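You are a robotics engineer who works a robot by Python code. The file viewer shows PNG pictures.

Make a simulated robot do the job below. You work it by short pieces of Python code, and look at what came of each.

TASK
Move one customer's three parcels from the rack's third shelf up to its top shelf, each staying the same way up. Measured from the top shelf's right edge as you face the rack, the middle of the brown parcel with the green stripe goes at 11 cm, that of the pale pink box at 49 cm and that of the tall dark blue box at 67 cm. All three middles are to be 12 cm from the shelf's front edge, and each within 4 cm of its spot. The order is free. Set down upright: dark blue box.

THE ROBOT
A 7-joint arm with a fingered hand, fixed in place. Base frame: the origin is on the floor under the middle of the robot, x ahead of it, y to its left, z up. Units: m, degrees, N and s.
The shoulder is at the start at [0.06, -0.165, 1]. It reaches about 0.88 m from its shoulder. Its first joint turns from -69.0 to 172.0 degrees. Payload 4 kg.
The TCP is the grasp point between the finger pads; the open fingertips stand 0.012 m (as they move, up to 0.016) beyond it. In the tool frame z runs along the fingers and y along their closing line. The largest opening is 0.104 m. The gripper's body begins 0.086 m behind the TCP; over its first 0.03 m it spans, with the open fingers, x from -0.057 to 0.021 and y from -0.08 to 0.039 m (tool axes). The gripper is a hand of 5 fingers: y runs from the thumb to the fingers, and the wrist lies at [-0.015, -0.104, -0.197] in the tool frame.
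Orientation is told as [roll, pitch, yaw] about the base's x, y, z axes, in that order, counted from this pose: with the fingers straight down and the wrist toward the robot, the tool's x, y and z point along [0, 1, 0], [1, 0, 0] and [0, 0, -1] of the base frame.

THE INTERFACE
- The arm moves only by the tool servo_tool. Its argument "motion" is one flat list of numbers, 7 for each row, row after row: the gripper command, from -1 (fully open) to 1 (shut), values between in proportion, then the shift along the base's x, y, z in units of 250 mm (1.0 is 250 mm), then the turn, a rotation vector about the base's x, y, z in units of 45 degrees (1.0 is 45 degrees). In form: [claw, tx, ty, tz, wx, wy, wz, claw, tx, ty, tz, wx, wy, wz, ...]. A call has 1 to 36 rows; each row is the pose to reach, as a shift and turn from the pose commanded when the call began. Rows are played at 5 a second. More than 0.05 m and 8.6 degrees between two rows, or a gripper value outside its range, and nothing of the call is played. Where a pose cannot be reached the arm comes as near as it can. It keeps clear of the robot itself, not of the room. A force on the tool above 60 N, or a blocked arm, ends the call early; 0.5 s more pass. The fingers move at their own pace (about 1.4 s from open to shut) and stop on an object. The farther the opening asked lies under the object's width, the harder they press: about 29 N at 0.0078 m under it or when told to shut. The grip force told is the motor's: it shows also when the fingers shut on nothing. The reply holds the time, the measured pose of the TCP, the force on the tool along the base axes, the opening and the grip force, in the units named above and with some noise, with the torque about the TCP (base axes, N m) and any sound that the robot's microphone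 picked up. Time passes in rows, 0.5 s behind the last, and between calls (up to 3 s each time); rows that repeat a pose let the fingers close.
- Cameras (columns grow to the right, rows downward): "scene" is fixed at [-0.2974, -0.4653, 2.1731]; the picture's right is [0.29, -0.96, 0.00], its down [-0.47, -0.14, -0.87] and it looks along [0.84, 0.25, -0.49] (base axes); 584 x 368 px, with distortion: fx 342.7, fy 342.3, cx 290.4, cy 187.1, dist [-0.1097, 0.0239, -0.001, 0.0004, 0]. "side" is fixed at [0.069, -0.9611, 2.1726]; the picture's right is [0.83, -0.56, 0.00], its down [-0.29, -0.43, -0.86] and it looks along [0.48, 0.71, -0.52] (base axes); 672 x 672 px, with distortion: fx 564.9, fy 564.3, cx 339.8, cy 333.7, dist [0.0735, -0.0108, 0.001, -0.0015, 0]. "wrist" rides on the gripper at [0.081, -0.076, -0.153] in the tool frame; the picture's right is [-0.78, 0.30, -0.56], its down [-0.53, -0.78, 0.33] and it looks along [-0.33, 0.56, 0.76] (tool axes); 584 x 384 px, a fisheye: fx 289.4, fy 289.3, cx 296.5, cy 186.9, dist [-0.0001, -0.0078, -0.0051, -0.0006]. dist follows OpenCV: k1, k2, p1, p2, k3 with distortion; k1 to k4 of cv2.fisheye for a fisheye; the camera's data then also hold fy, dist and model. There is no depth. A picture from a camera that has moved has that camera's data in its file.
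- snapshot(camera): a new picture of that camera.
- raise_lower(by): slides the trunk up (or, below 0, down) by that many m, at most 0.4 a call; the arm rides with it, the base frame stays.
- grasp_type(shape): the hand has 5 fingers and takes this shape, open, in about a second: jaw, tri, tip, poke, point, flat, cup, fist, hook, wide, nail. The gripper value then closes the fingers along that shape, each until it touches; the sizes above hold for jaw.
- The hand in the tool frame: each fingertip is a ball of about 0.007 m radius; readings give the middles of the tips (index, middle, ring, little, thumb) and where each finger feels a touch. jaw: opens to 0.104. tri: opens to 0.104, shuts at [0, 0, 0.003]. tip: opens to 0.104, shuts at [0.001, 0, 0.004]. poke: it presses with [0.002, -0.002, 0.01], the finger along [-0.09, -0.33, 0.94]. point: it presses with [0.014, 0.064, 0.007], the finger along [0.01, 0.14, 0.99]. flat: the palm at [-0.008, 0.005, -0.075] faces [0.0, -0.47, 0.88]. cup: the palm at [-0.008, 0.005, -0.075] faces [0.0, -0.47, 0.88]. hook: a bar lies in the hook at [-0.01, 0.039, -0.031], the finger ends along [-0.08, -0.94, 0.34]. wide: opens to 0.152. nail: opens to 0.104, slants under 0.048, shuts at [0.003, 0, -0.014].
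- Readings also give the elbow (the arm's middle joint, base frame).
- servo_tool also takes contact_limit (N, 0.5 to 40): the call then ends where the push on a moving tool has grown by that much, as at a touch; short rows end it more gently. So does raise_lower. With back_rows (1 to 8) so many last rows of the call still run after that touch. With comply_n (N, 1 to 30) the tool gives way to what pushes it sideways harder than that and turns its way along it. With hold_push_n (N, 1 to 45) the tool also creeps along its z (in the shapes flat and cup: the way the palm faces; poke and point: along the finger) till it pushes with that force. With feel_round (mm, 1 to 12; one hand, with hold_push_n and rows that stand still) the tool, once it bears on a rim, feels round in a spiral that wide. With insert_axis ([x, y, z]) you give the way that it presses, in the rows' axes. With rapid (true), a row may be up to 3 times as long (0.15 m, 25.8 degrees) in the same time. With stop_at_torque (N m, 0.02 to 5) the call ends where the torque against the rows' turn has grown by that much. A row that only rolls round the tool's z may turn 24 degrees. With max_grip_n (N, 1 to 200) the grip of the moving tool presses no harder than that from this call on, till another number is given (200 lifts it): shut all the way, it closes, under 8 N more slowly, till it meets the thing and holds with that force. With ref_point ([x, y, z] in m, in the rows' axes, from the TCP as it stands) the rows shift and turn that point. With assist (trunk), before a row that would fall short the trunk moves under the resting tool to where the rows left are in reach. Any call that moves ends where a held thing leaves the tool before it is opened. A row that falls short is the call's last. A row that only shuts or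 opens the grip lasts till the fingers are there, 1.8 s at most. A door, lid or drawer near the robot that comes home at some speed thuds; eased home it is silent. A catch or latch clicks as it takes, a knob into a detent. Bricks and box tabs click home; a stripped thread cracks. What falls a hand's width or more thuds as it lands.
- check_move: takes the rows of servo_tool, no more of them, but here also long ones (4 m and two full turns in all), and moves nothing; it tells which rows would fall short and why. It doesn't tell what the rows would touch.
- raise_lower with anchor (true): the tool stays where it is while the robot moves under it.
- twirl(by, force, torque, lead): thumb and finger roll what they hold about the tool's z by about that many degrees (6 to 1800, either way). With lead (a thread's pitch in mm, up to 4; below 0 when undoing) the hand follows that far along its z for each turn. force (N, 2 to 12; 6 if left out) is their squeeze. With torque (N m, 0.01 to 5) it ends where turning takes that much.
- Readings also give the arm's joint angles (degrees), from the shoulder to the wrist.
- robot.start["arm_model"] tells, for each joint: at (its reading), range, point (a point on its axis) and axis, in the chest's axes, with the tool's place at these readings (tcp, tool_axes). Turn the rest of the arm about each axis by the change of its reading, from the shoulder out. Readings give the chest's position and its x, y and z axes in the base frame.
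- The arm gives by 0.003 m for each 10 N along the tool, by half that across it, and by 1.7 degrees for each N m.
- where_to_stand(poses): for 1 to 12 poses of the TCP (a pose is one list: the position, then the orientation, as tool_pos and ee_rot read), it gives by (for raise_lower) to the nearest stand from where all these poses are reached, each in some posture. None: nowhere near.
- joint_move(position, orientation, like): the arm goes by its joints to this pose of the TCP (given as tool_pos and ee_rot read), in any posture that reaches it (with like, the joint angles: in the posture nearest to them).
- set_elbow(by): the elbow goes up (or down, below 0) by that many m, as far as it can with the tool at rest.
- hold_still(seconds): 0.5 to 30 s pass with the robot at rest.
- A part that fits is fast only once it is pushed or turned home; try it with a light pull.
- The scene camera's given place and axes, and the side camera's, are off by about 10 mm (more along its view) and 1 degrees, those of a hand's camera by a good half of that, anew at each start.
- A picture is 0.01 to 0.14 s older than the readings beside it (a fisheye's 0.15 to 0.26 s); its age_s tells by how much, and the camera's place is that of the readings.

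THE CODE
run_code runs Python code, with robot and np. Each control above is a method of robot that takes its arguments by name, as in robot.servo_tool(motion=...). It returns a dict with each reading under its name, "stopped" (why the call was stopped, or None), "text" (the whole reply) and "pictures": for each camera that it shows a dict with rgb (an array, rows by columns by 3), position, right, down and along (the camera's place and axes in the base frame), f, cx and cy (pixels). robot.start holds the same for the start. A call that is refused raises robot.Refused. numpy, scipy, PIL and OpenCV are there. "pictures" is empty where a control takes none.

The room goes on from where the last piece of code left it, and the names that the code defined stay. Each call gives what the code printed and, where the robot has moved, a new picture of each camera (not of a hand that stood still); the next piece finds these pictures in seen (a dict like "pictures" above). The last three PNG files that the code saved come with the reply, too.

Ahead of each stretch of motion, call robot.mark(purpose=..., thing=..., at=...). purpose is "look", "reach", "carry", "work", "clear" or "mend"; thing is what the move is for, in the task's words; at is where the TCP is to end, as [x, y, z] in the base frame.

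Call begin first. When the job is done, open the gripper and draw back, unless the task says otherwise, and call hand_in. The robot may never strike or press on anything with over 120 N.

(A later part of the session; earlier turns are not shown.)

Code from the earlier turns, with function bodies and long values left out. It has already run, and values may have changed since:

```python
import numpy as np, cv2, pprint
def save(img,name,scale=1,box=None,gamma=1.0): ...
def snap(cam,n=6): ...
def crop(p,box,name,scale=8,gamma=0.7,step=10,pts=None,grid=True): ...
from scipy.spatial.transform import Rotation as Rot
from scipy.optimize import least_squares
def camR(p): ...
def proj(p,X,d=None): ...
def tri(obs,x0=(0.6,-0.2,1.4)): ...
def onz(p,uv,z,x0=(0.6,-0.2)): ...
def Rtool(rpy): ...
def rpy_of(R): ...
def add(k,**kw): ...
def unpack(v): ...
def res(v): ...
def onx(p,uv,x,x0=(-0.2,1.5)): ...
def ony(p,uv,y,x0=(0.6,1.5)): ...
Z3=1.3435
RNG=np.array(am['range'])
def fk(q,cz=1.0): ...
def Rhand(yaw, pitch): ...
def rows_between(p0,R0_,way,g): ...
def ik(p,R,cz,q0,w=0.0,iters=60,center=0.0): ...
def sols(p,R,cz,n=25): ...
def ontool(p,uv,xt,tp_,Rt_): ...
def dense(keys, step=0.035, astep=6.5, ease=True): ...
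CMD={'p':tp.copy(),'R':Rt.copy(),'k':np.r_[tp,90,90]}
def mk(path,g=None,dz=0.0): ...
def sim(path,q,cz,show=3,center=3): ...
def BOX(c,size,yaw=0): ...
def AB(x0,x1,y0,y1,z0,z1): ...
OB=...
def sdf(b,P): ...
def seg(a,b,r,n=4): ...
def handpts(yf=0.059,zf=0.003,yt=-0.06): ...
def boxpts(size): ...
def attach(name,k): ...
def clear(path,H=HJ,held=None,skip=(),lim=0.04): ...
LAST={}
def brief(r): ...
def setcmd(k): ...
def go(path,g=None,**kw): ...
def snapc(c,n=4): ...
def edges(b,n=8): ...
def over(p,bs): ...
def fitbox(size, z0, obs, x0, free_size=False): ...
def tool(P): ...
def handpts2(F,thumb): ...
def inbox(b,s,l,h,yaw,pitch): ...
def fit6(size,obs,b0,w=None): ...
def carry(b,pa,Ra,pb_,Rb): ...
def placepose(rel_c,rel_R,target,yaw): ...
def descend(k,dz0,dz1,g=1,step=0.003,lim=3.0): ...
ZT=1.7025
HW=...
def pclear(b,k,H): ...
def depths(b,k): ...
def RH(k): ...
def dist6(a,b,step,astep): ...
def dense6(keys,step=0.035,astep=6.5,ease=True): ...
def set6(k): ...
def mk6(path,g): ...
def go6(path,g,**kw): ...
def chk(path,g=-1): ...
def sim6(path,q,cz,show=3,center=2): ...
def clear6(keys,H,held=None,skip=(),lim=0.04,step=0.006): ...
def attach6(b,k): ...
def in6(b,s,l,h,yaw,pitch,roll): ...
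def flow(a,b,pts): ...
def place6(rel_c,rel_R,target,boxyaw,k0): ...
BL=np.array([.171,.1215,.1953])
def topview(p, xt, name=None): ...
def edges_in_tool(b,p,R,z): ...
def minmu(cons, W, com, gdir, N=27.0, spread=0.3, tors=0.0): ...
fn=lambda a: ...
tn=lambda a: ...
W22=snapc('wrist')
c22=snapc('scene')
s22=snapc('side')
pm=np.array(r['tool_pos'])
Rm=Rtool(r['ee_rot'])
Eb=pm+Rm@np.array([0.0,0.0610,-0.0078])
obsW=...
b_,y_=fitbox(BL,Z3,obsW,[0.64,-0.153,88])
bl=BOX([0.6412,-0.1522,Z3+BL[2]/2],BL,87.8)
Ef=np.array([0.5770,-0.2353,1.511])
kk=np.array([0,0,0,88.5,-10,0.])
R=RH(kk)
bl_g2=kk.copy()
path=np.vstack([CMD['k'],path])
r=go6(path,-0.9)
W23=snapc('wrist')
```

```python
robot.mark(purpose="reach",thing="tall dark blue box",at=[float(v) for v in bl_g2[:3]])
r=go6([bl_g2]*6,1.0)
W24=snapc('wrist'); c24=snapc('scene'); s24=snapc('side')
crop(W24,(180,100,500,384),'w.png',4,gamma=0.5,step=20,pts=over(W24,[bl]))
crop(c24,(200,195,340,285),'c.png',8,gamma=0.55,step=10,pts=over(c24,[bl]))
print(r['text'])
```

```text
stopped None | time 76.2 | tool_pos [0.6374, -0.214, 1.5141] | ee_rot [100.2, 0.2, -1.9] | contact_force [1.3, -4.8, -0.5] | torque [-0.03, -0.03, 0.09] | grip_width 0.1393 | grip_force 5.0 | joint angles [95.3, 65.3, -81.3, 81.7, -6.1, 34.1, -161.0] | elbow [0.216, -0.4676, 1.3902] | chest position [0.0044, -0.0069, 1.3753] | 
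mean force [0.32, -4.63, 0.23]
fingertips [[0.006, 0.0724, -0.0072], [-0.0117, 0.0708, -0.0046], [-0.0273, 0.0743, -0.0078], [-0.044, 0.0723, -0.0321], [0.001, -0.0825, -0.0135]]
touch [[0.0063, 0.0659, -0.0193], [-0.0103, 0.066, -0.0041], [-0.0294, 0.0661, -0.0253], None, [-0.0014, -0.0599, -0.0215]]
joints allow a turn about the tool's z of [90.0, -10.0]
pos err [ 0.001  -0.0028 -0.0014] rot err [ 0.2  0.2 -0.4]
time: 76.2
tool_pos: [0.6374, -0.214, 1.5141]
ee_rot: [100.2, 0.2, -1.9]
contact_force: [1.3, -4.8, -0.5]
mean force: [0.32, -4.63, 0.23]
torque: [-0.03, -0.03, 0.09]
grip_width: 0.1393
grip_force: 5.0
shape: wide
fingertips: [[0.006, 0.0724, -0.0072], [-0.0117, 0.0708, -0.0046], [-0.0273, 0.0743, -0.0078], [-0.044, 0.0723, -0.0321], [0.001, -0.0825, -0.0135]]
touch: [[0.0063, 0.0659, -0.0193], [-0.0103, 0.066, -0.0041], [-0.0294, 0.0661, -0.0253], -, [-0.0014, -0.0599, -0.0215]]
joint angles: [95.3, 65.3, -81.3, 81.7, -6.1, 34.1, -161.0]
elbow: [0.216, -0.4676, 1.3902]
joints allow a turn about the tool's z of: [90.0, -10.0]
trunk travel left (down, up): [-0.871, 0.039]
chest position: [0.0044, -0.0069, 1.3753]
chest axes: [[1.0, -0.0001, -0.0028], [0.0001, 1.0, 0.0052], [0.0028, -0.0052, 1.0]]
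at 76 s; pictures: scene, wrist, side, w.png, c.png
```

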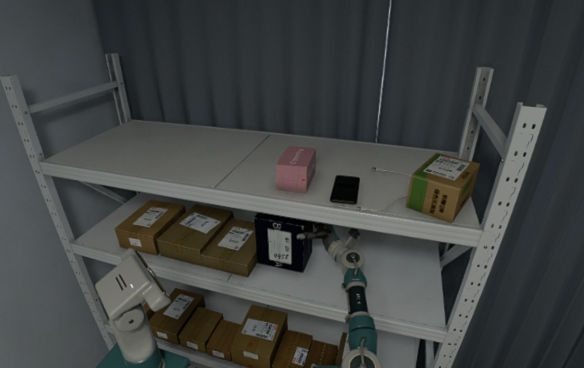

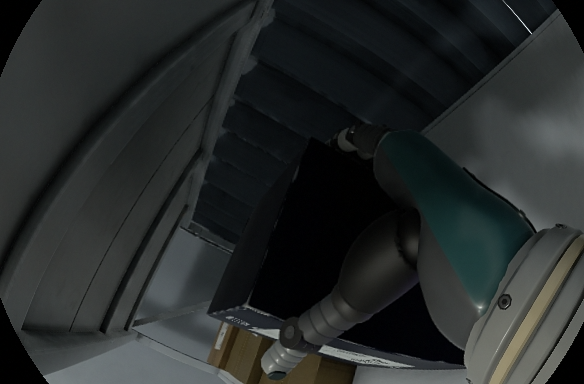

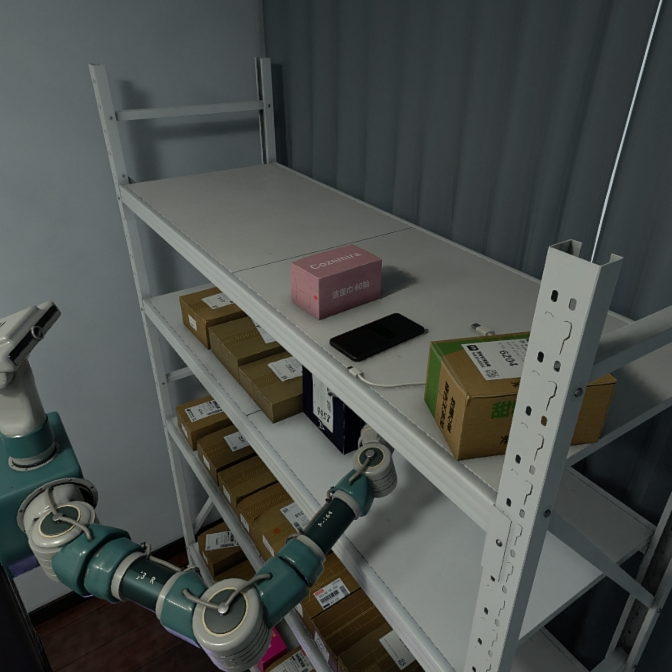

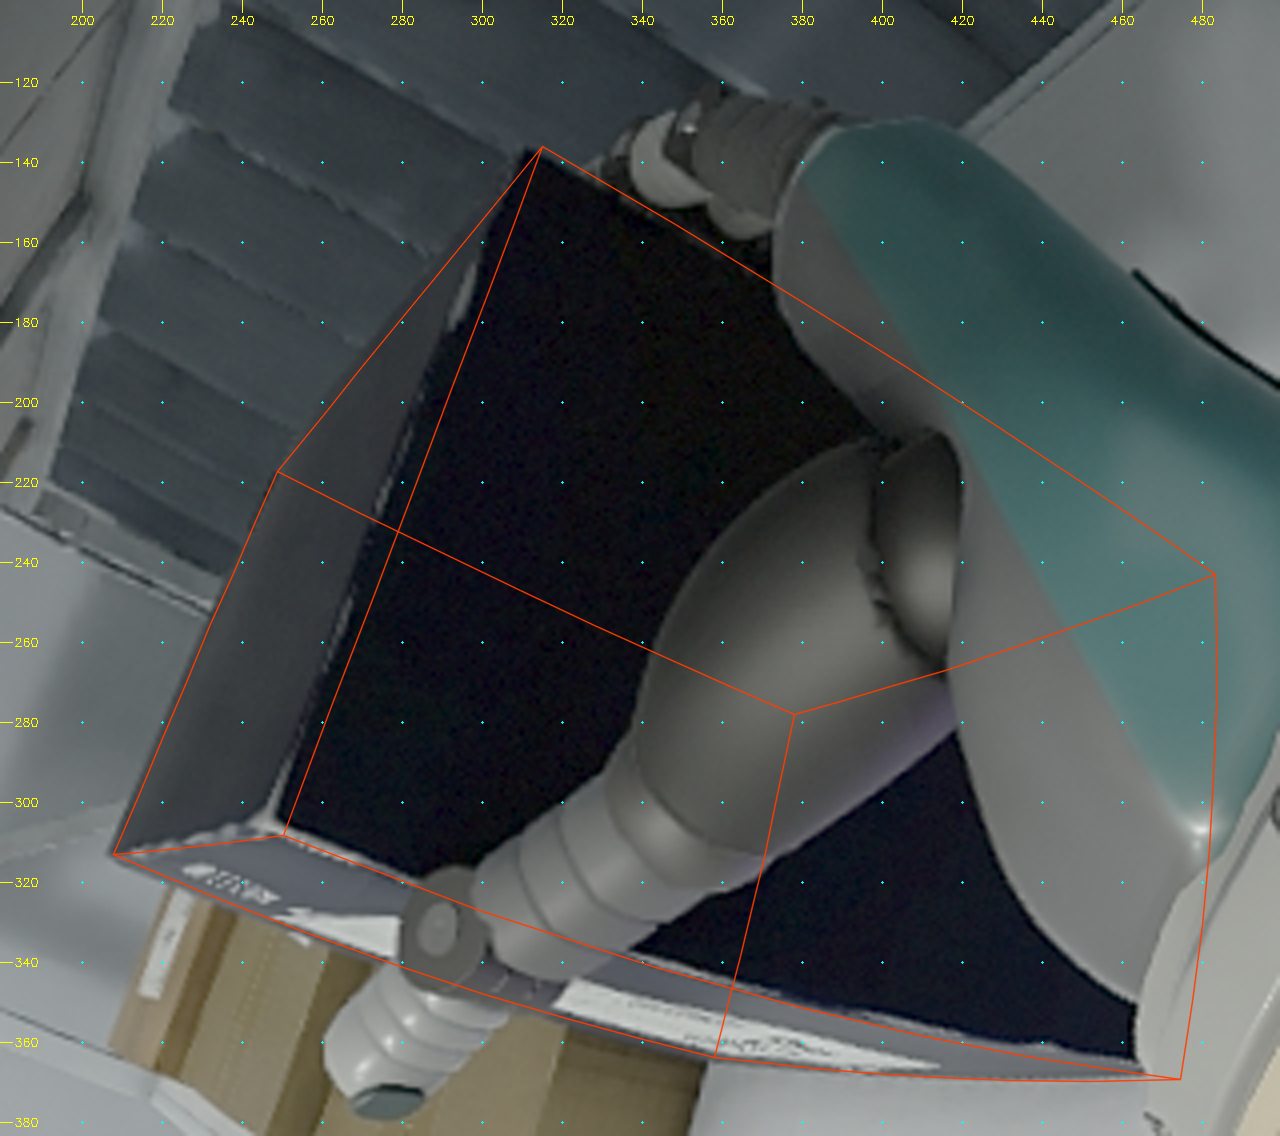

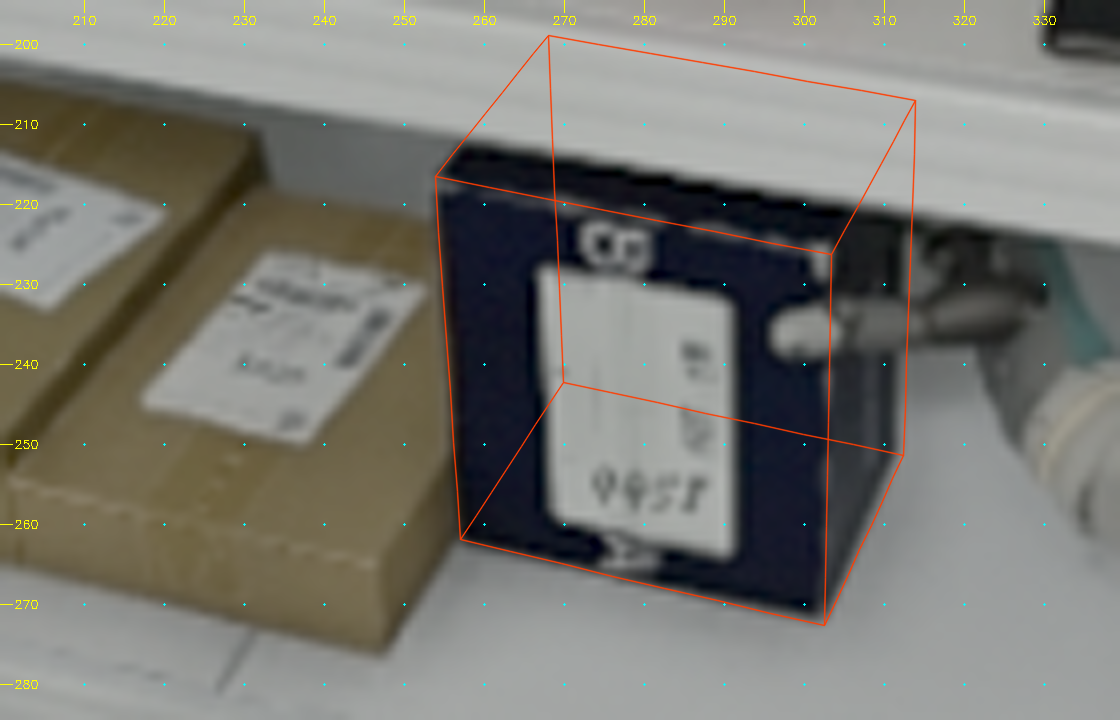

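```python
r=robot.hold_still(seconds=1.5); print(r['text']); LAST['r']=r
W24=snapc('wrist'); c24=snapc('scene'); s24=snapc('side')
crop(W24,(180,100,500,384),'w.png',4,gamma=0.5,step=20,pts=over(W24,[bl]))
```

```text
time: 77.7
tool_pos: [0.6374, -0.2141, 1.514]
ee_rot: [100.2, 0.2, -1.9]
contact_force: [1.6, -4.5, -0.7]
mean force: [1.27, -4.59, -0.1]
torque: [-0.03, 0.0, 0.09]
grip_width: 0.1404
grip_force: 4.9
shape: wide
fingertips: [[0.006, 0.0724, -0.0072], [-0.0117, 0.0708, -0.0046], [-0.0268, 0.0729, -0.0083], [-0.044, 0.0723, -0.0321], [0.0012, -0.0829, -0.0153]]
touch: [[0.0071, 0.0664, -0.0176], [-0.0119, 0.0648, -0.004], [-0.0291, 0.0661, -0.0256], -, [-0.0026, -0.0592, -0.022]]
joint angles: [95.3, 65.3, -81.3, 81.7, -6.1, 34.0, -161.0]
elbow: [0.216, -0.4676, 1.3902]
trunk travel left (down, up): [-0.871, 0.039]
chest position: [0.0045, -0.007, 1.3753]
chest axes: [[1.0, -0.0001, -0.0029], [0.0001, 1.0, 0.0052], [0.0029, -0.0052, 1.0]]
at 78 s; pictures: scene, wrist, side, w.png
```

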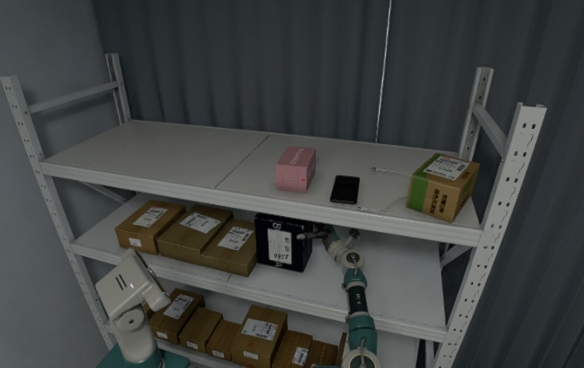

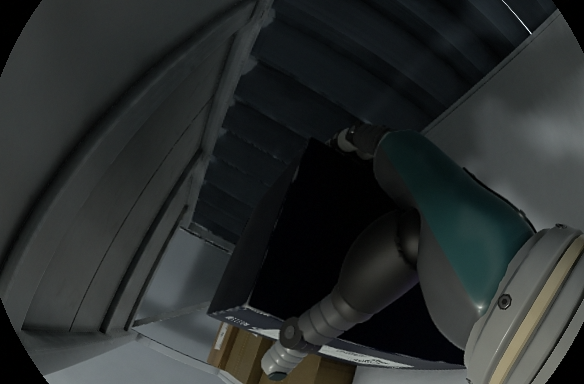

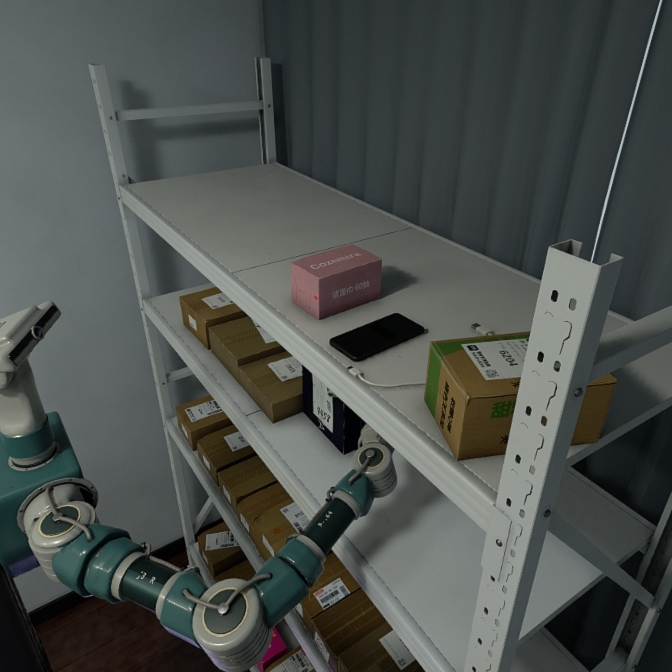

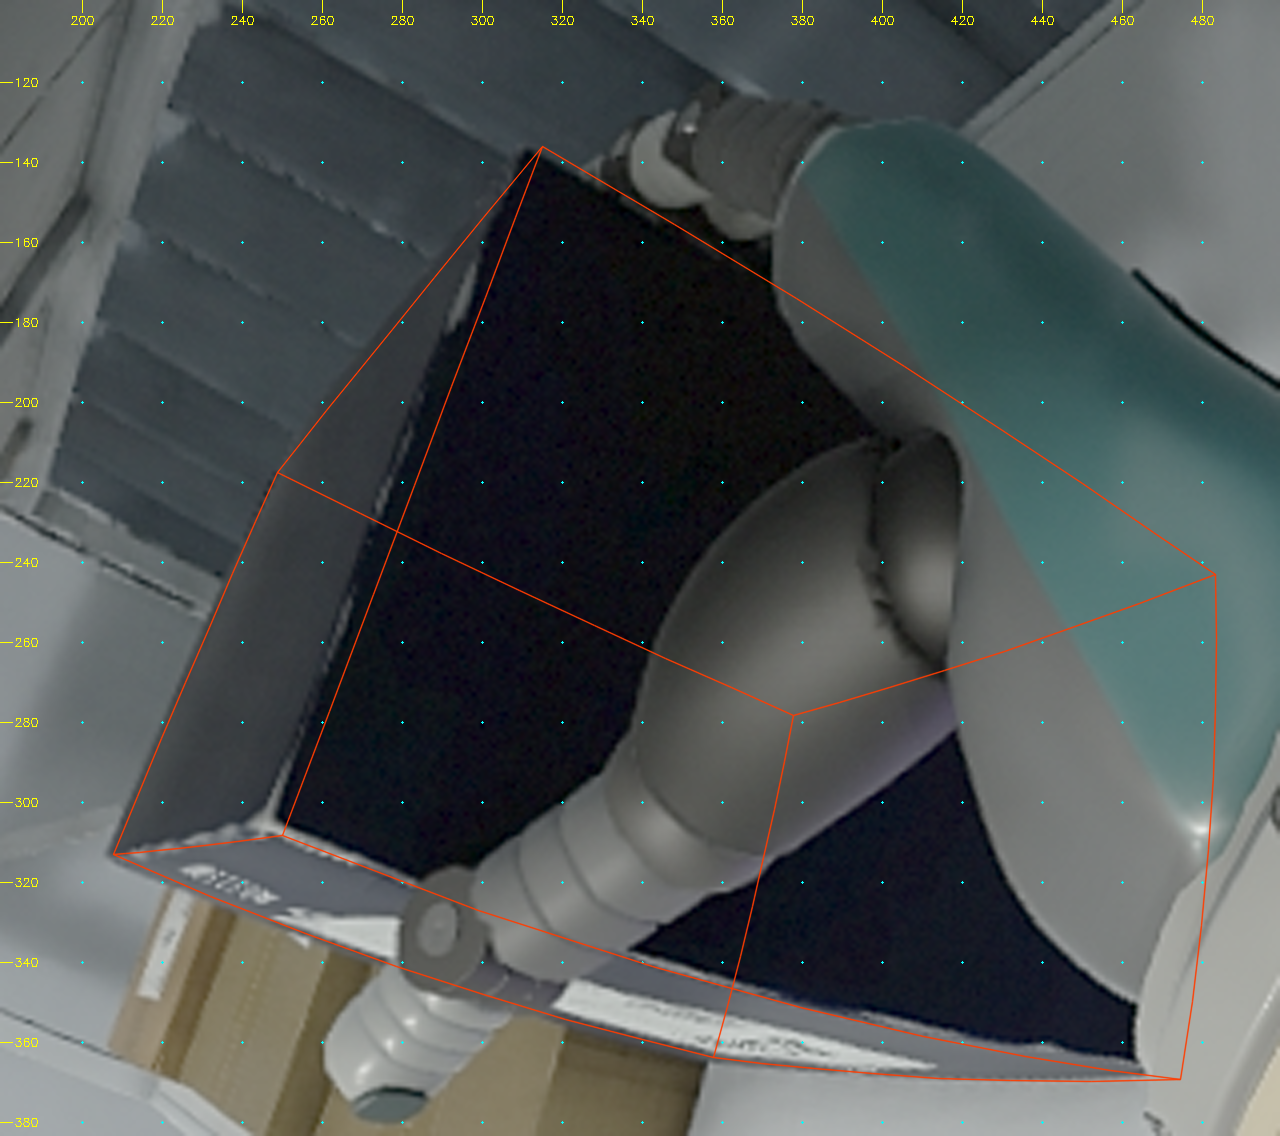

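```python
R=RH(bl_g2); bl_g3=bl_g2.copy(); bl_g3[:2]+=(R@np.array([0,-0.0017,-0.0045]))[:2]; print(bl_g3)
robot.mark(purpose="mend",thing="tall dark blue box",at=[float(v) for v in bl_g3[:3]])
r=go6([bl_g2,bl_g3],-0.92)
W25=snapc('wrist')
crop(W25,(180,100,500,384),'w.png',4,gamma=0.5,step=20,pts=over(W25,[bl]))
```

```text
[  0.6345  -0.2156   1.5155  88.5    -10.       0.    ]
stopped None | time 79.8 | tool_pos [0.6358, -0.2164, 1.5141] | ee_rot [99.9, 0.2, -1.4] | contact_force [0.2, -1.6, -1.1] | torque [0.0, -0.02, 0.01] | grip_width 0.1448 | grip_force 0.1 | joint angles [95.1, 65.5, -81.1, 81.4, -6.3, 34.9, -161.1] | elbow [0.2186, -0.4652, 1.3927] | chest position [0.0032, -0.005, 1.3753] | 
fingertips [[0.0062, 0.0761, -0.0095], [-0.0107, 0.074, -0.0054], [-0.0279, 0.0753, -0.0094], [-0.045, 0.0748, -0.0342], [-0.0001, -0.0838, -0.0159]]
touch [[0.0065, 0.0672, -0.0193], None, None, None, [-0.0021, -0.0586, -0.0208]]
joints allow a turn about the tool's z of [90.0, -10.0]
pos err [ 0.0013 -0.0008 -0.0014] rot err [-0.1  0.2  0.1]
at 80 s; pictures: scene, wrist, side, w.png
```

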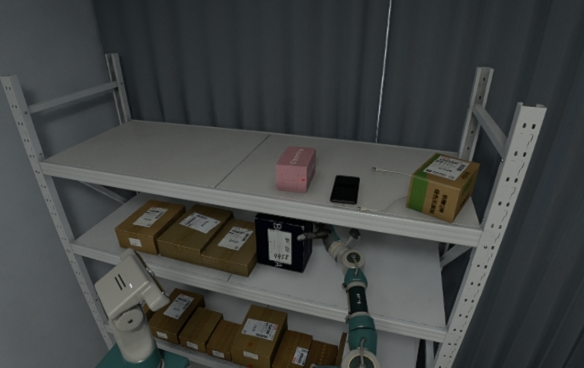

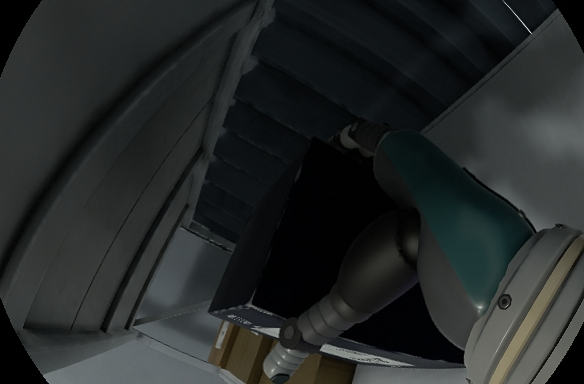

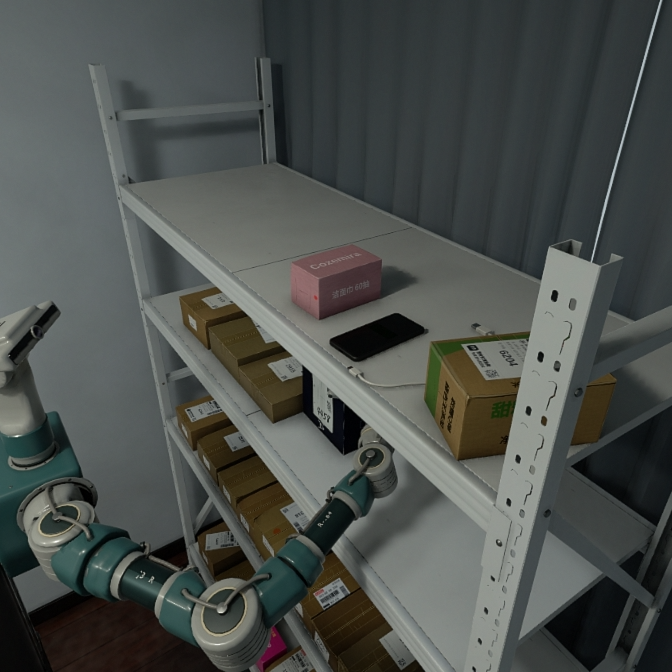

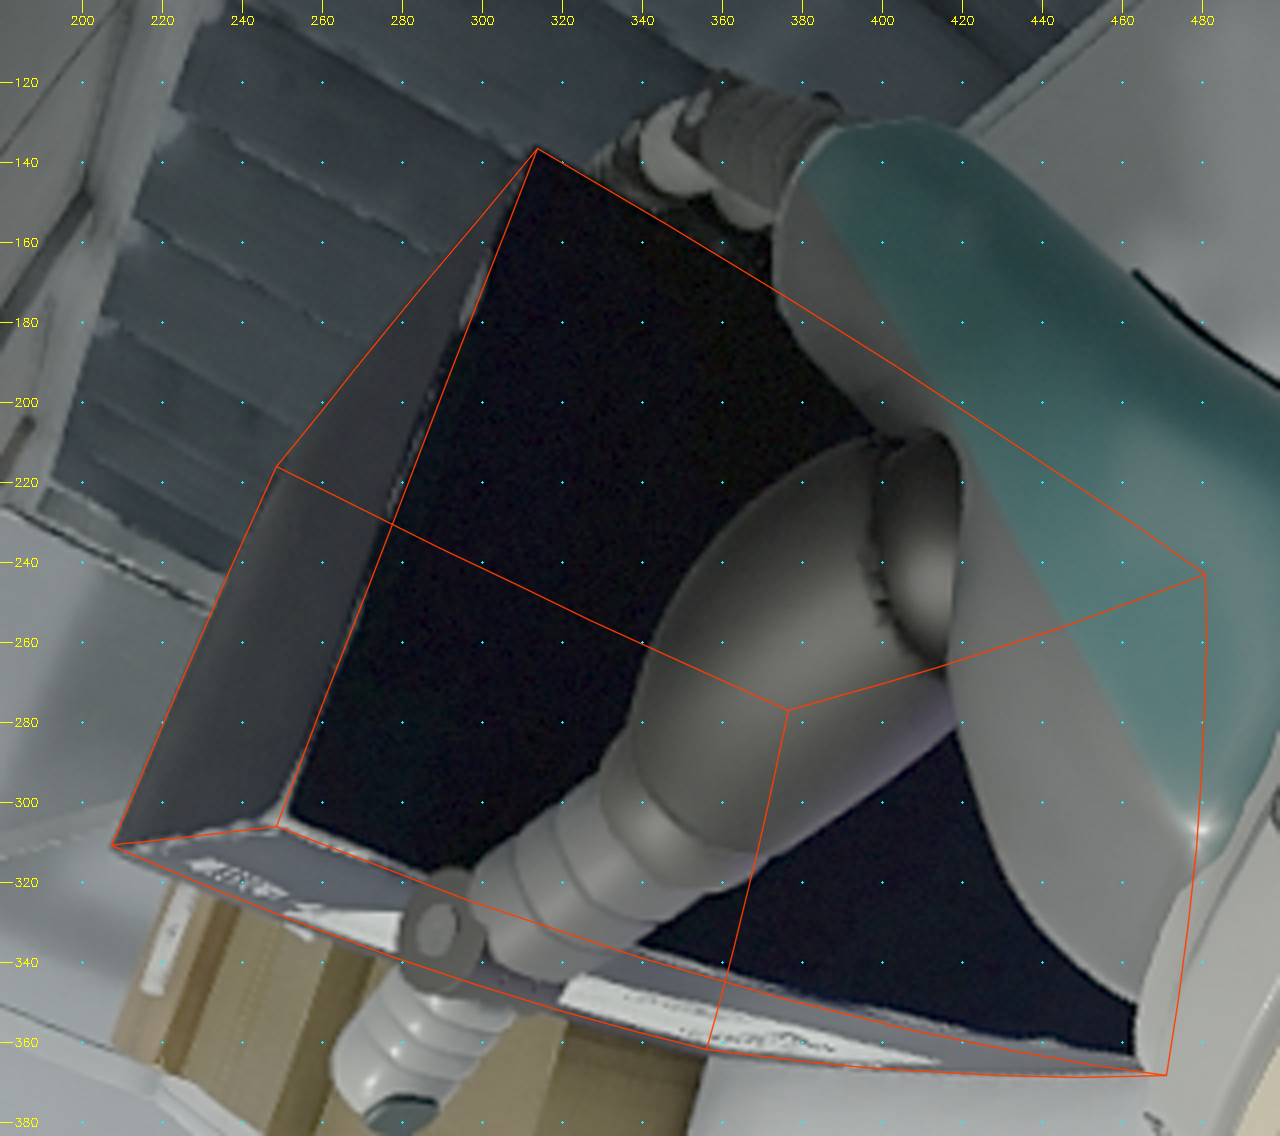

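```python
R=RH(bl_g3); bl_g4=bl_g3.copy(); bl_g4[:2]+=(R@np.array([0,0.0008,-0.0038]))[:2]; print(bl_g4)
robot.mark(purpose="mend",thing="tall dark blue box",at=[float(v) for v in bl_g4[:3]])
r=go6([bl_g4],-1.0)
W26=snapc('wrist')
crop(W26,(180,100,500,384),'w.png',4,gamma=0.5,step=20,pts=over(W26,[bl]))
```

```text
[  0.6352  -0.2194   1.5155  88.5    -10.       0.    ]
stopped None | time 80.5 | tool_pos [0.6362, -0.2199, 1.5155] | ee_rot [99.8, 0.1, -1.5] | contact_force [0.1, 0.0, 0.1] | torque [-0.03, -0.02, 0.02] | grip_width 0.1485 | grip_force 0.0 | joint angles [95.0, 65.6, -80.9, 80.8, -6.3, 35.5, -161.1] | elbow [0.2186, -0.4652, 1.3927] | chest position [0.0031, -0.0046, 1.3753] | 
fingertips [[0.0066, 0.0805, -0.0113], [-0.0107, 0.0793, -0.0099], [-0.0282, 0.081, -0.0144], [-0.0459, 0.0766, -0.0378], [0.0012, -0.085, -0.0156]]
joints allow a turn about the tool's z of [90.0, -10.0]
pos err [ 0.001  -0.0005 -0.    ] rot err [-0.2  0.1  0. ]
at 81 s; pictures: scene, wrist, side, w.png
```

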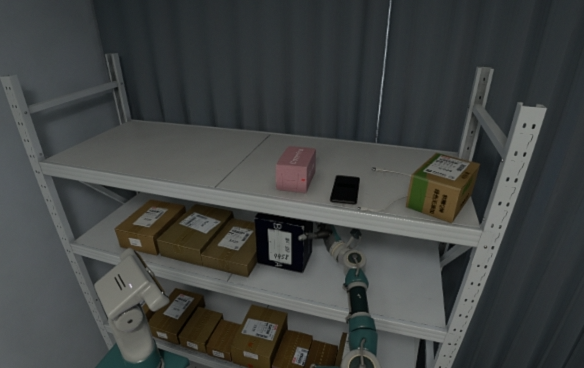

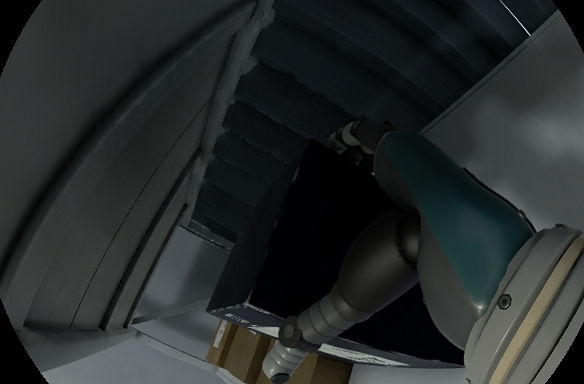

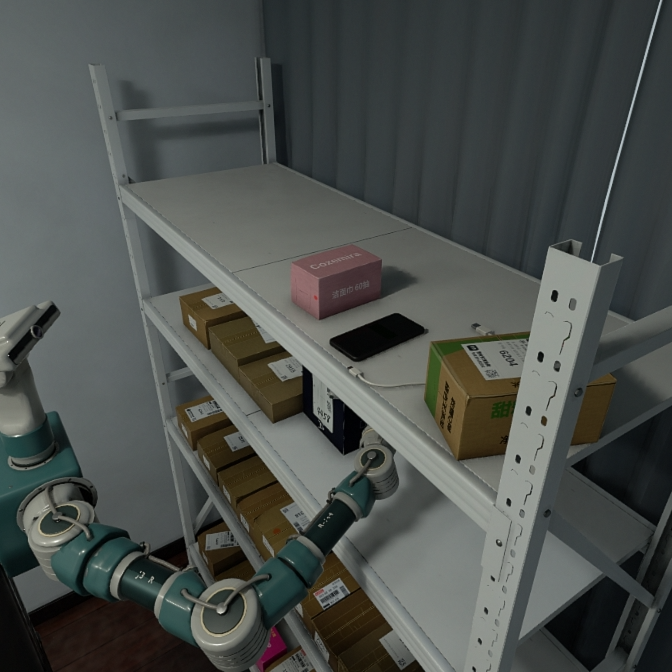

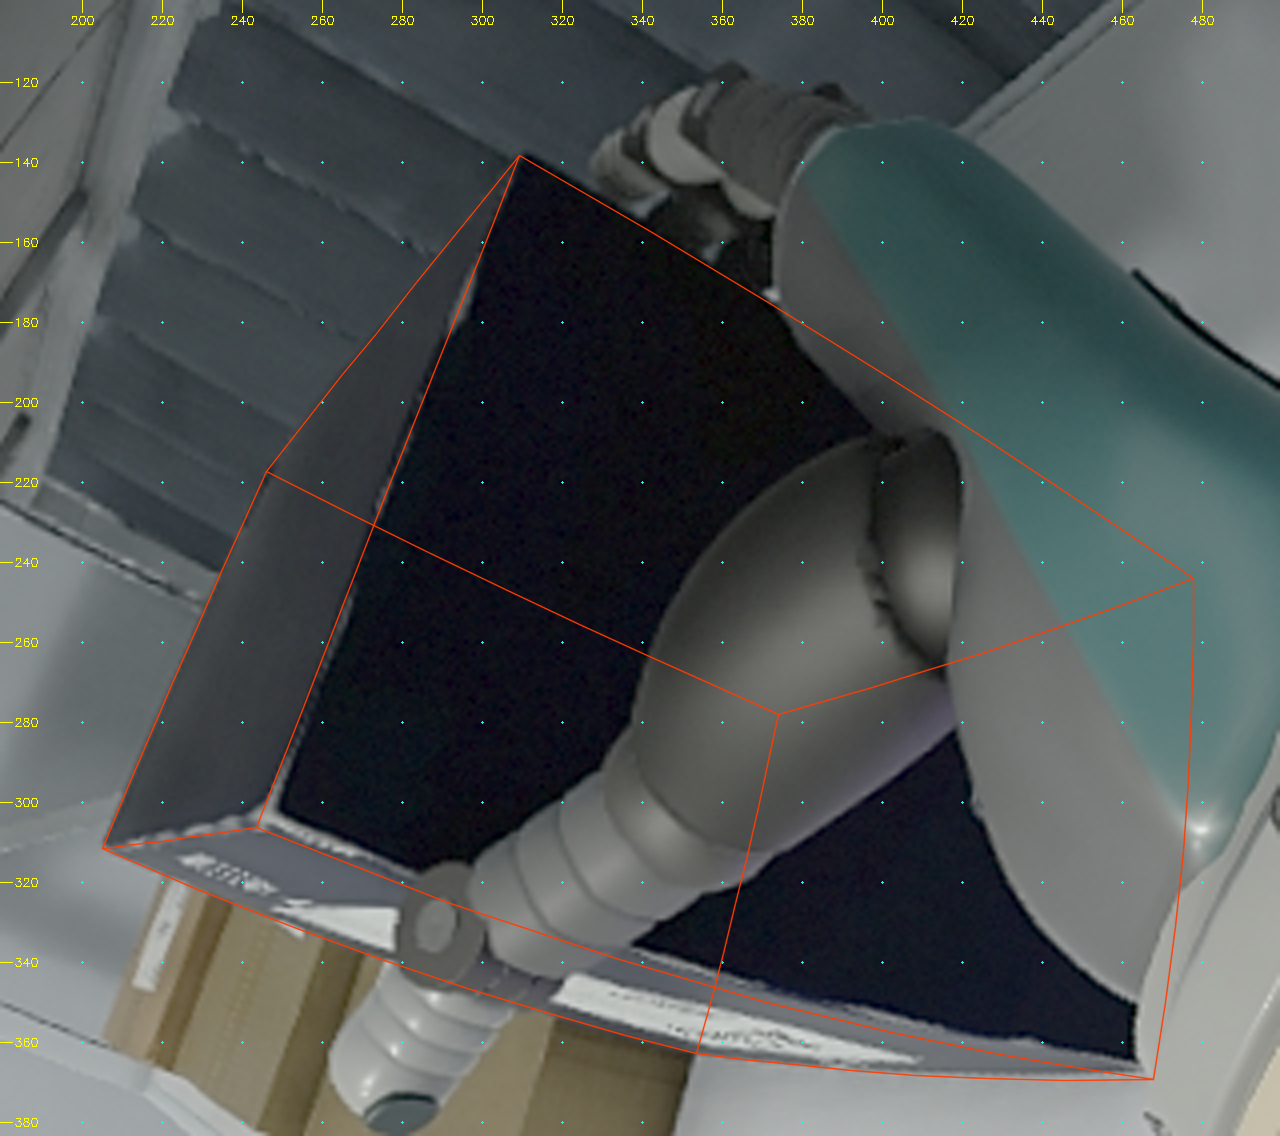

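```python
print(edges_in_tool(bl,np.array(r['tool_pos']),Rtool(r['ee_rot']),1.511))
robot.mark(purpose="reach",thing="tall dark blue box",at=[float(v) for v in bl_g4[:3]])
r=go6([bl_g4]*6,1.0)
W27=snapc('wrist'); c27=snapc('scene'); s27=snapc('side')
crop(W27,(180,100,500,384),'w.png',4,gamma=0.5,step=20,pts=over(W27,[bl]))
```

```text
(array([[ 0.5772, -0.2353,  1.511 ],
       [ 0.6986, -0.24  ,  1.511 ]]), array([[-0.0017, -0.0586, -0.0175],
       [-0.0012,  0.0629, -0.0189]]))
stopped None | time 82.5 | tool_pos [0.6375, -0.2226, 1.5143] | ee_rot [99.7, -0.1, -2.0] | contact_force [2.2, -3.3, 0.1] | torque [-0.05, -0.23, -0.25] | grip_width 0.1252 | grip_force 28.9 | joint angles [94.9, 65.8, -80.8, 81.0, -6.4, 35.1, -161.5] | elbow [0.2181, -0.4657, 1.3914] | chest position [0.005, -0.0062, 1.3758] | 
mean force [1.18, -1.32, 0.06]
fingertips [[0.0059, 0.0687, -0.0042], [-0.0112, 0.0678, -0.0026], [-0.0281, 0.0693, -0.0066], [-0.0432, 0.0638, -0.024], [0.0008, -0.0683, -0.0043]]
touch [[0.0063, 0.0644, -0.0124], [-0.0115, 0.0642, -0.0018], [-0.0282, 0.064, -0.0112], [-0.0437, 0.0639, -0.0192], [0.0, -0.0612, -0.0151]]
joints allow a turn about the tool's z of [90.0, -10.0]
pos err [ 0.0023 -0.0032 -0.0012] rot err [-0.3 -0.1 -0.5]
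at 82 s; pictures: scene, wrist, side, w.png
```

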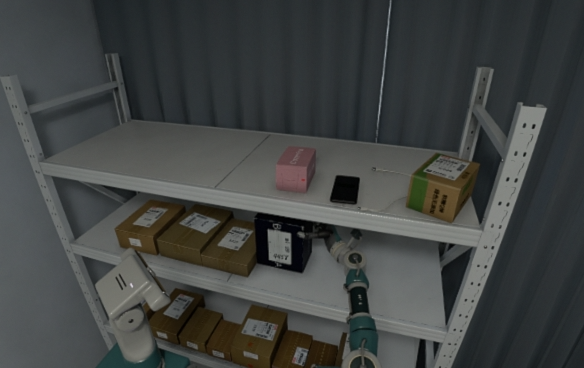

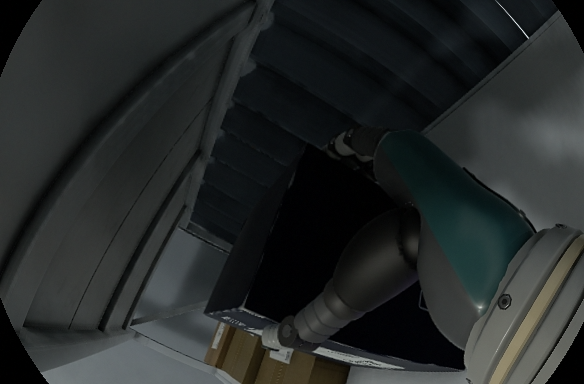

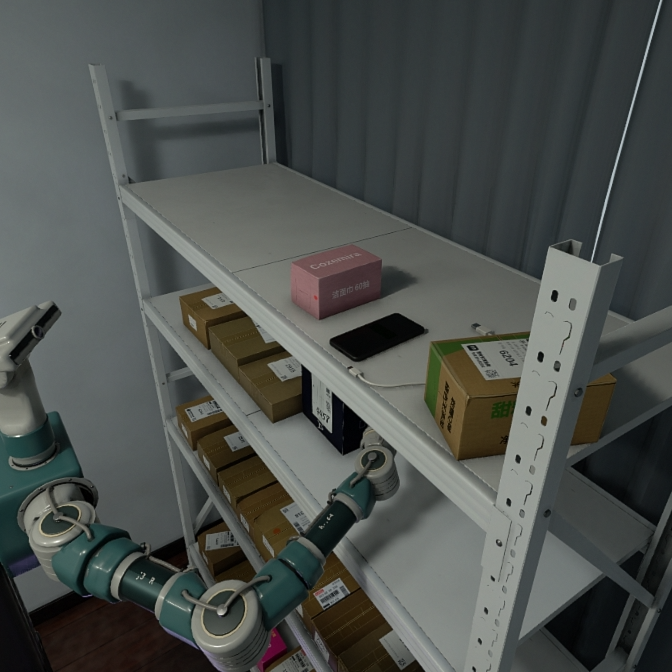

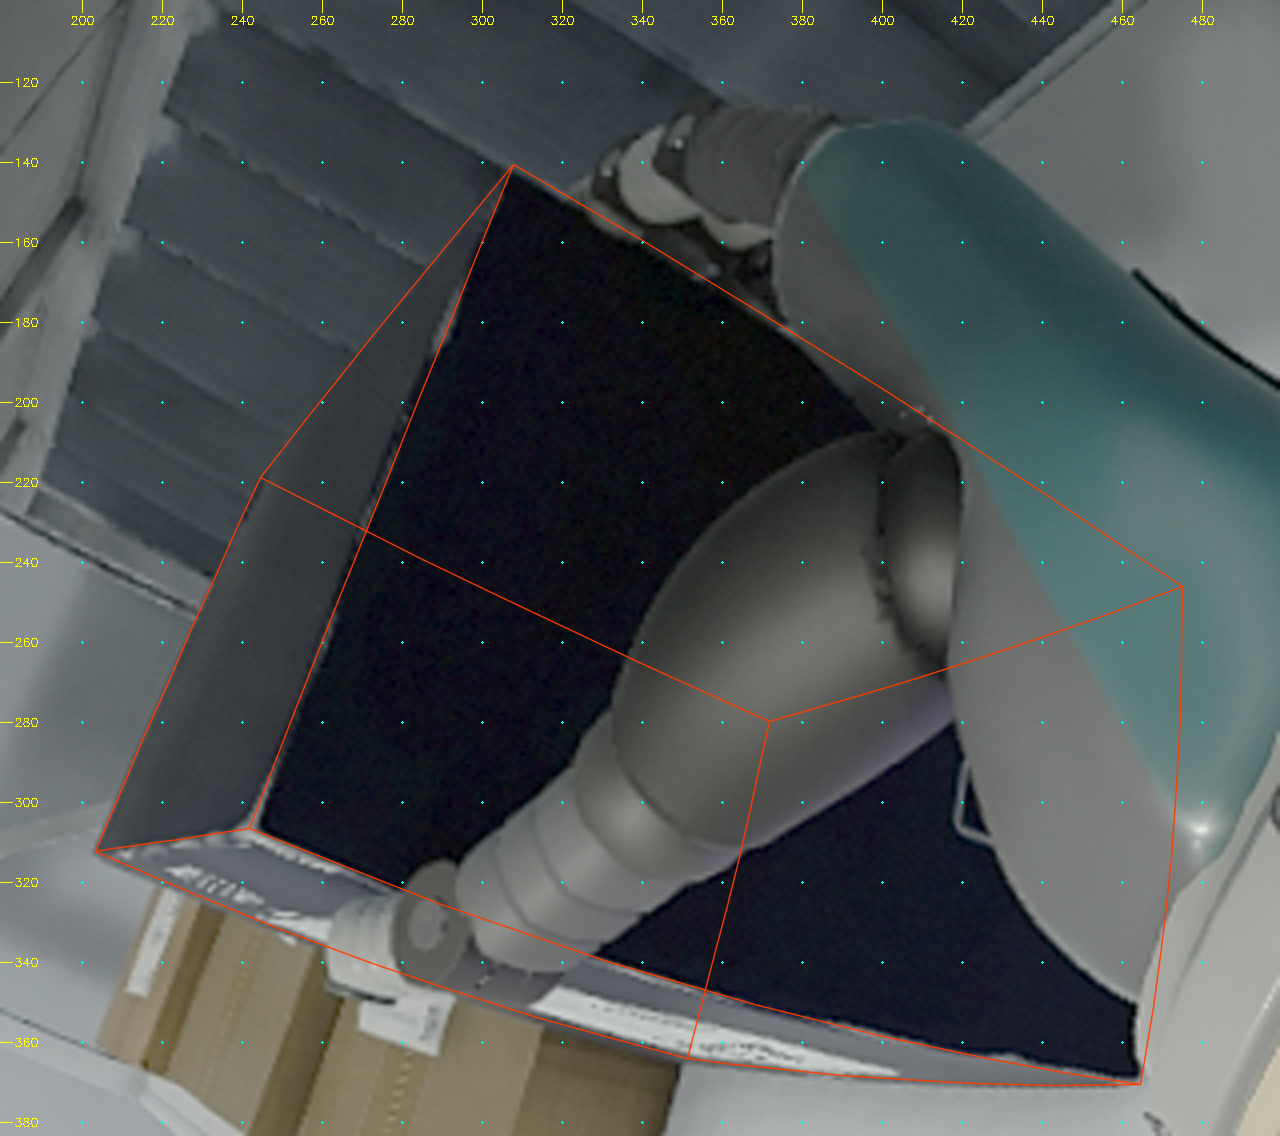

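```python
r27=r; pm=np.array(r['tool_pos']); Rm=Rtool(r['ee_rot'])
obsW=[(W27,(-1,-1,1),np.array([307,142.5])),(W27,(-1,1,1),np.array([242,308.])),(W27,(1,1,1),np.array([203,312.5])),(W27,(-1,1,-1),np.array([464,370.]))]
b_,y_=fitbox(BL,Z3,obsW,[0.64,-0.153,88])
print(edges_in_tool(b_,pm,Rm,1.511))
bl=b_; OB['blue']=bl
relc=(bl[0]-pm)@Rm; relR=Rm.T@bl[2]; print(relc,Rot.from_matrix(relR).as_euler('xyz',degrees=True))
HB=(boxpts(BL)@relR.T+relc)
def Rbox(psi,tilt): return Rot.from_euler('z',psi,degrees=True).as_matrix()@Rot.from_euler('y',tilt,degrees=True).as_matrix()
def kbox(ex,ey,ez,psi,tilt):
    # far-bottom edge middle at e, box yaw psi, tilted forward by tilt
    Rb=Rbox(psi,tilt); c=np.array([ex,ey,ez])+Rb@np.array([-BL[0]/2,0,BL[2]/2]); Rw=Rb@relR.T
    a=least_squares(lambda a:Rot.from_matrix(RH(np.r_[0,0,0,a])@Rw.T).as_rotvec(),[psi,tilt-10,0]).x
    return np.r_[c-Rw@relc,a]
def boxat(p,R): return (p+R@relc,np.array(BL)/2,R@relR)
e0=bl[0]+bl[2]@np.array([BL[0]/2,0,-BL[2]/2]); print(e0,kbox(*e0,y_,0),CMD['k'])
print(RNG)
for psi in (30,45,56):
  for tilt in (0,10,20,30,38):
    u=np.array([np.cos(np.radians(psi)),np.sin(np.radians(psi))]); e=np.array([0.570,-0.029])+u*BL[0]/2
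    k=kbox(*e,ZT+0.003,psi,tilt); w=k[:3]+RH(k)@np.array([-0.015,-0.104,-0.197]); d=w-np.array([0.06,-0.165,1.41])
    print(psi,tilt,k.round(3),np.linalg.norm(d).round(3),'short by',(np.hypot(*d[:2])-np.sqrt(0.655**2-d[2]**2)).round(3))
```

```text
[ 0.6407 -0.1512 87.9165] [-0.  -0.7 -0.9 -0.7  0.   0.4 -0.2  1. ]
(array([[ 0.5769, -0.2344,  1.511 ],
       [ 0.6983, -0.2389,  1.511 ]]), array([[-0.0008, -0.0602, -0.0143],
       [-0.001 ,  0.0613, -0.0145]]))
[-0.0841  0.0006  0.0581] [  0.5885 -80.2995 179.5045]
[ 0.6438 -0.0658  1.3435] [ 0.6375 -0.2226  1.5143 88.0171 -9.7    -0.1015] [  0.6352  -0.2194   1.5155  88.5    -10.       0.    ]
[[ -66.  170.]
 [ -23.  147.]
 [-147.  147.]
 [   2.  144.]
 [-164.  164.]
 [-115.  115.]
 [-172.  172.]]
30 0 [ 0.508 -0.064  1.876 30.101 -9.7   -0.101] 0.486 short by -0.256
30 10 [ 0.536 -0.048  1.901 30.099  0.3   -0.084] 0.55 short by -0.174
30 20 [ 0.567 -0.03   1.92  30.101 10.3   -0.066] 0.615 short by -0.074
30 30 [ 0.6   -0.011  1.932 30.106 20.3   -0.048] 0.677 short by 0.044
30 38 [ 0.628  0.005  1.937 30.113 28.3   -0.031] 0.725 short by 0.151
45 0 [ 0.519 -0.079  1.876 45.101 -9.7   -0.101] 0.488 short by -0.253
45 10 [ 0.542 -0.056  1.901 45.099  0.3   -0.084] 0.549 short by -0.177
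45 20 [ 0.567 -0.031  1.92  45.101 10.3   -0.066] 0.61 short by -0.082
45 30 [ 0.594 -0.004  1.932 45.106 20.3   -0.048] 0.67 short by 0.03
45 38 [ 0.617  0.019  1.937 45.113 28.3   -0.031] 0.715 short by 0.132
56 0 [ 0.53  -0.088  1.876 56.101 -9.7   -0.101] 0.502 short by -0.227
56 10 [ 0.547 -0.061  1.901 56.099  0.3   -0.084] 0.559 short by -0.158
56 20 [ 0.568 -0.032  1.92  56.101 10.3   -0.066] 0.615 short by -0.072
56 30 [ 0.589  0.     1.932 56.106 20.3   -0.048] 0.671 short by 0.031
56 38 [ 0.607  0.027  1.937 56.113 28.3   -0.031] 0.713 short by 0.127
at 82 s; pictures: none, as the robot has not moved
```

```python
k1a=kbox(0.6415,-0.072,Z3+0.002,88,1.0)
k1=kbox(0.630,-0.115,Z3+0.005,86,2.5)
keys=[CMD['k'],k1a,k1]; print(np.array(keys).round(4))
path1=dense6(keys,step=0.010,astep=2); print(len(path1))
clear6(keys,HW,held=HB,skip=('blue',))
chk(path1,1)
q=sim6(path1,r27['joint angles'],1.3755,show=3,center=0)
```

```text
[[  0.6352  -0.2194   1.5155  88.5    -10.       0.    ]
 [  0.6355  -0.2258   1.519   88.1003  -8.7     -0.0997]
 [  0.619   -0.264    1.526   86.0999  -7.2     -0.097 ]]
8
9 {'held-shelf3': (0.002, 0), 'held-b3': (0.0, 0)}
8 every row is in reach
0 [ 0.635 -0.222  1.517 88.352 -9.441 -0.047] [  95.   65.  -81.   79.   -6.   37. -161.] el [ 0.22 -0.46  1.39] wr [ 0.53 -0.41  1.47] 
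3 [ 0.632 -0.243  1.524 87.161 -7.669 -0.099] [  97.   67.  -82.   77.   -9.   39. -159.] el [ 0.21 -0.47  1.4 ] wr [ 0.52 -0.43  1.48] 
6 [ 0.621 -0.262  1.526 86.203 -7.205 -0.097] [  98.   69.  -82.   78.  -10.   41. -158.] el [ 0.2  -0.48  1.4 ] wr [ 0.5  -0.45  1.49] 
7 [ 0.619 -0.264  1.526 86.1   -7.2   -0.097] [  98.   70.  -82.   78.  -10.   41. -158.] el [ 0.19 -0.48  1.4 ] wr [ 0.5  -0.45  1.49]
at 82 s; pictures: scene, wrist, side
```

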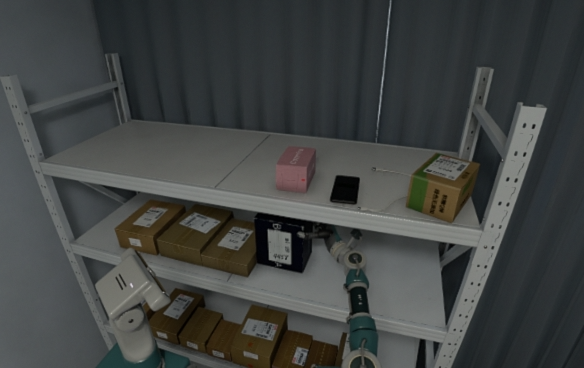

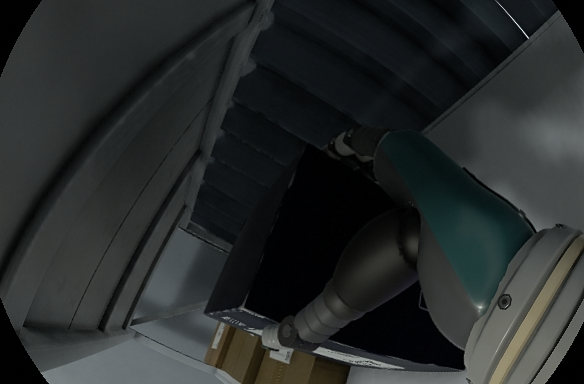

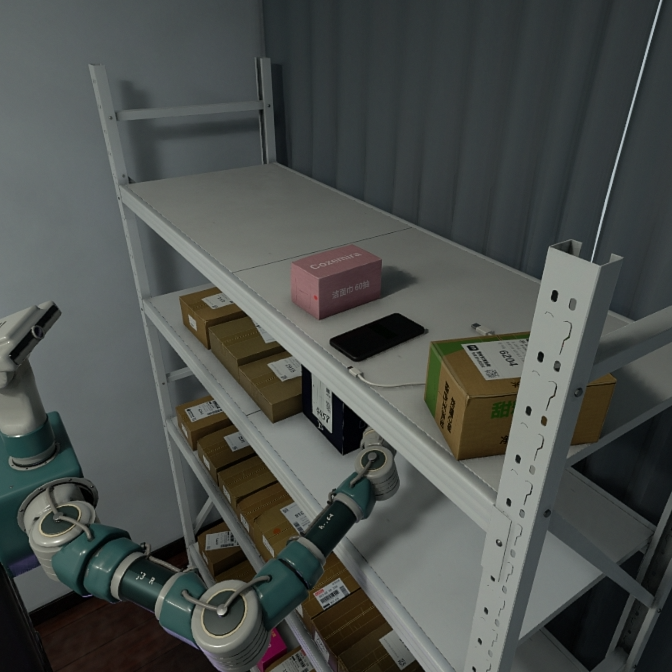

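```python
robot.mark(purpose="carry",thing="tall dark blue box",at=[float(v) for v in k1[:3]])
r=go6(np.vstack([path1,path1[-1]]),1.0); r28=r
W28=snapc('wrist'); c28=snapc('scene'); s28=snapc('side')
bb=boxat(np.array(r['tool_pos']),Rtool(r['ee_rot']))
PTS=[(307,143),(242,308),(204,312),(230,318),(350,358),(400,366),(420,295)]
print(flow(W27,W28,PTS))
crop(W28,(180,100,500,384),'w.png',4,gamma=0.5,step=20,pts=over(W28,[bb]))
crop(c28,(230,195,370,300),'c.png',8,gamma=0.55,step=10,pts=over(c28,[bb]))
crop(s28,(285,350,435,500),'s.png',7,gamma=0.55,step=10,pts=over(s28,[bb]))
print('lowest',(HB@Rtool(r['ee_rot']).T+r['tool_pos'])[:,2].min()-Z3)
```

```text
stopped None | time 84.7 | tool_pos [0.6191, -0.2651, 1.5262] | ee_rot [97.3, 0.0, -4.1] | contact_force [-0.5, -0.5, -6.1] | torque [-0.19, -0.11, 0.01] | grip_width 0.123 | grip_force 28.7 | joint angles [98.3, 70.3, -81.5, 80.2, -11.3, 39.4, -156.7] | elbow [0.193, -0.4794, 1.3984] | chest position [0.0051, -0.0056, 1.3758] | 
fingertips [[0.0052, 0.0679, -0.0033], [-0.0109, 0.0673, -0.0007], [-0.028, 0.0677, -0.0052], [-0.0424, 0.0626, -0.0226], [0.0001, -0.0701, -0.0039]]
touch [[0.0061, 0.0628, -0.0086], [-0.0118, 0.0626, -0.0007], [-0.0281, 0.0633, -0.0105], [-0.0443, 0.0635, -0.0201], [-0.0002, -0.0636, -0.0148]]
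joints allow a turn about the tool's z of [90.0, -10.0]
pos err [ 0.0001 -0.0011  0.0002] rot err [ 0.1  0.1 -0.2]
[[-2.180000066757202, 2.990000009536743], [-0.36000001430511475, 2.9800000190734863], [2.6600000858306885, 5.619999885559082], [-11.520000457763672, 0.46000000834465027], [-11.470000267028809, 0.6600000262260437], [4.889999866485596, 3.130000114440918], [1.3600000143051147, 4.71999979019165]]
lowest 0.005373426188959307
at 85 s; pictures: scene, wrist, side, w.png, c.png, s.png
```

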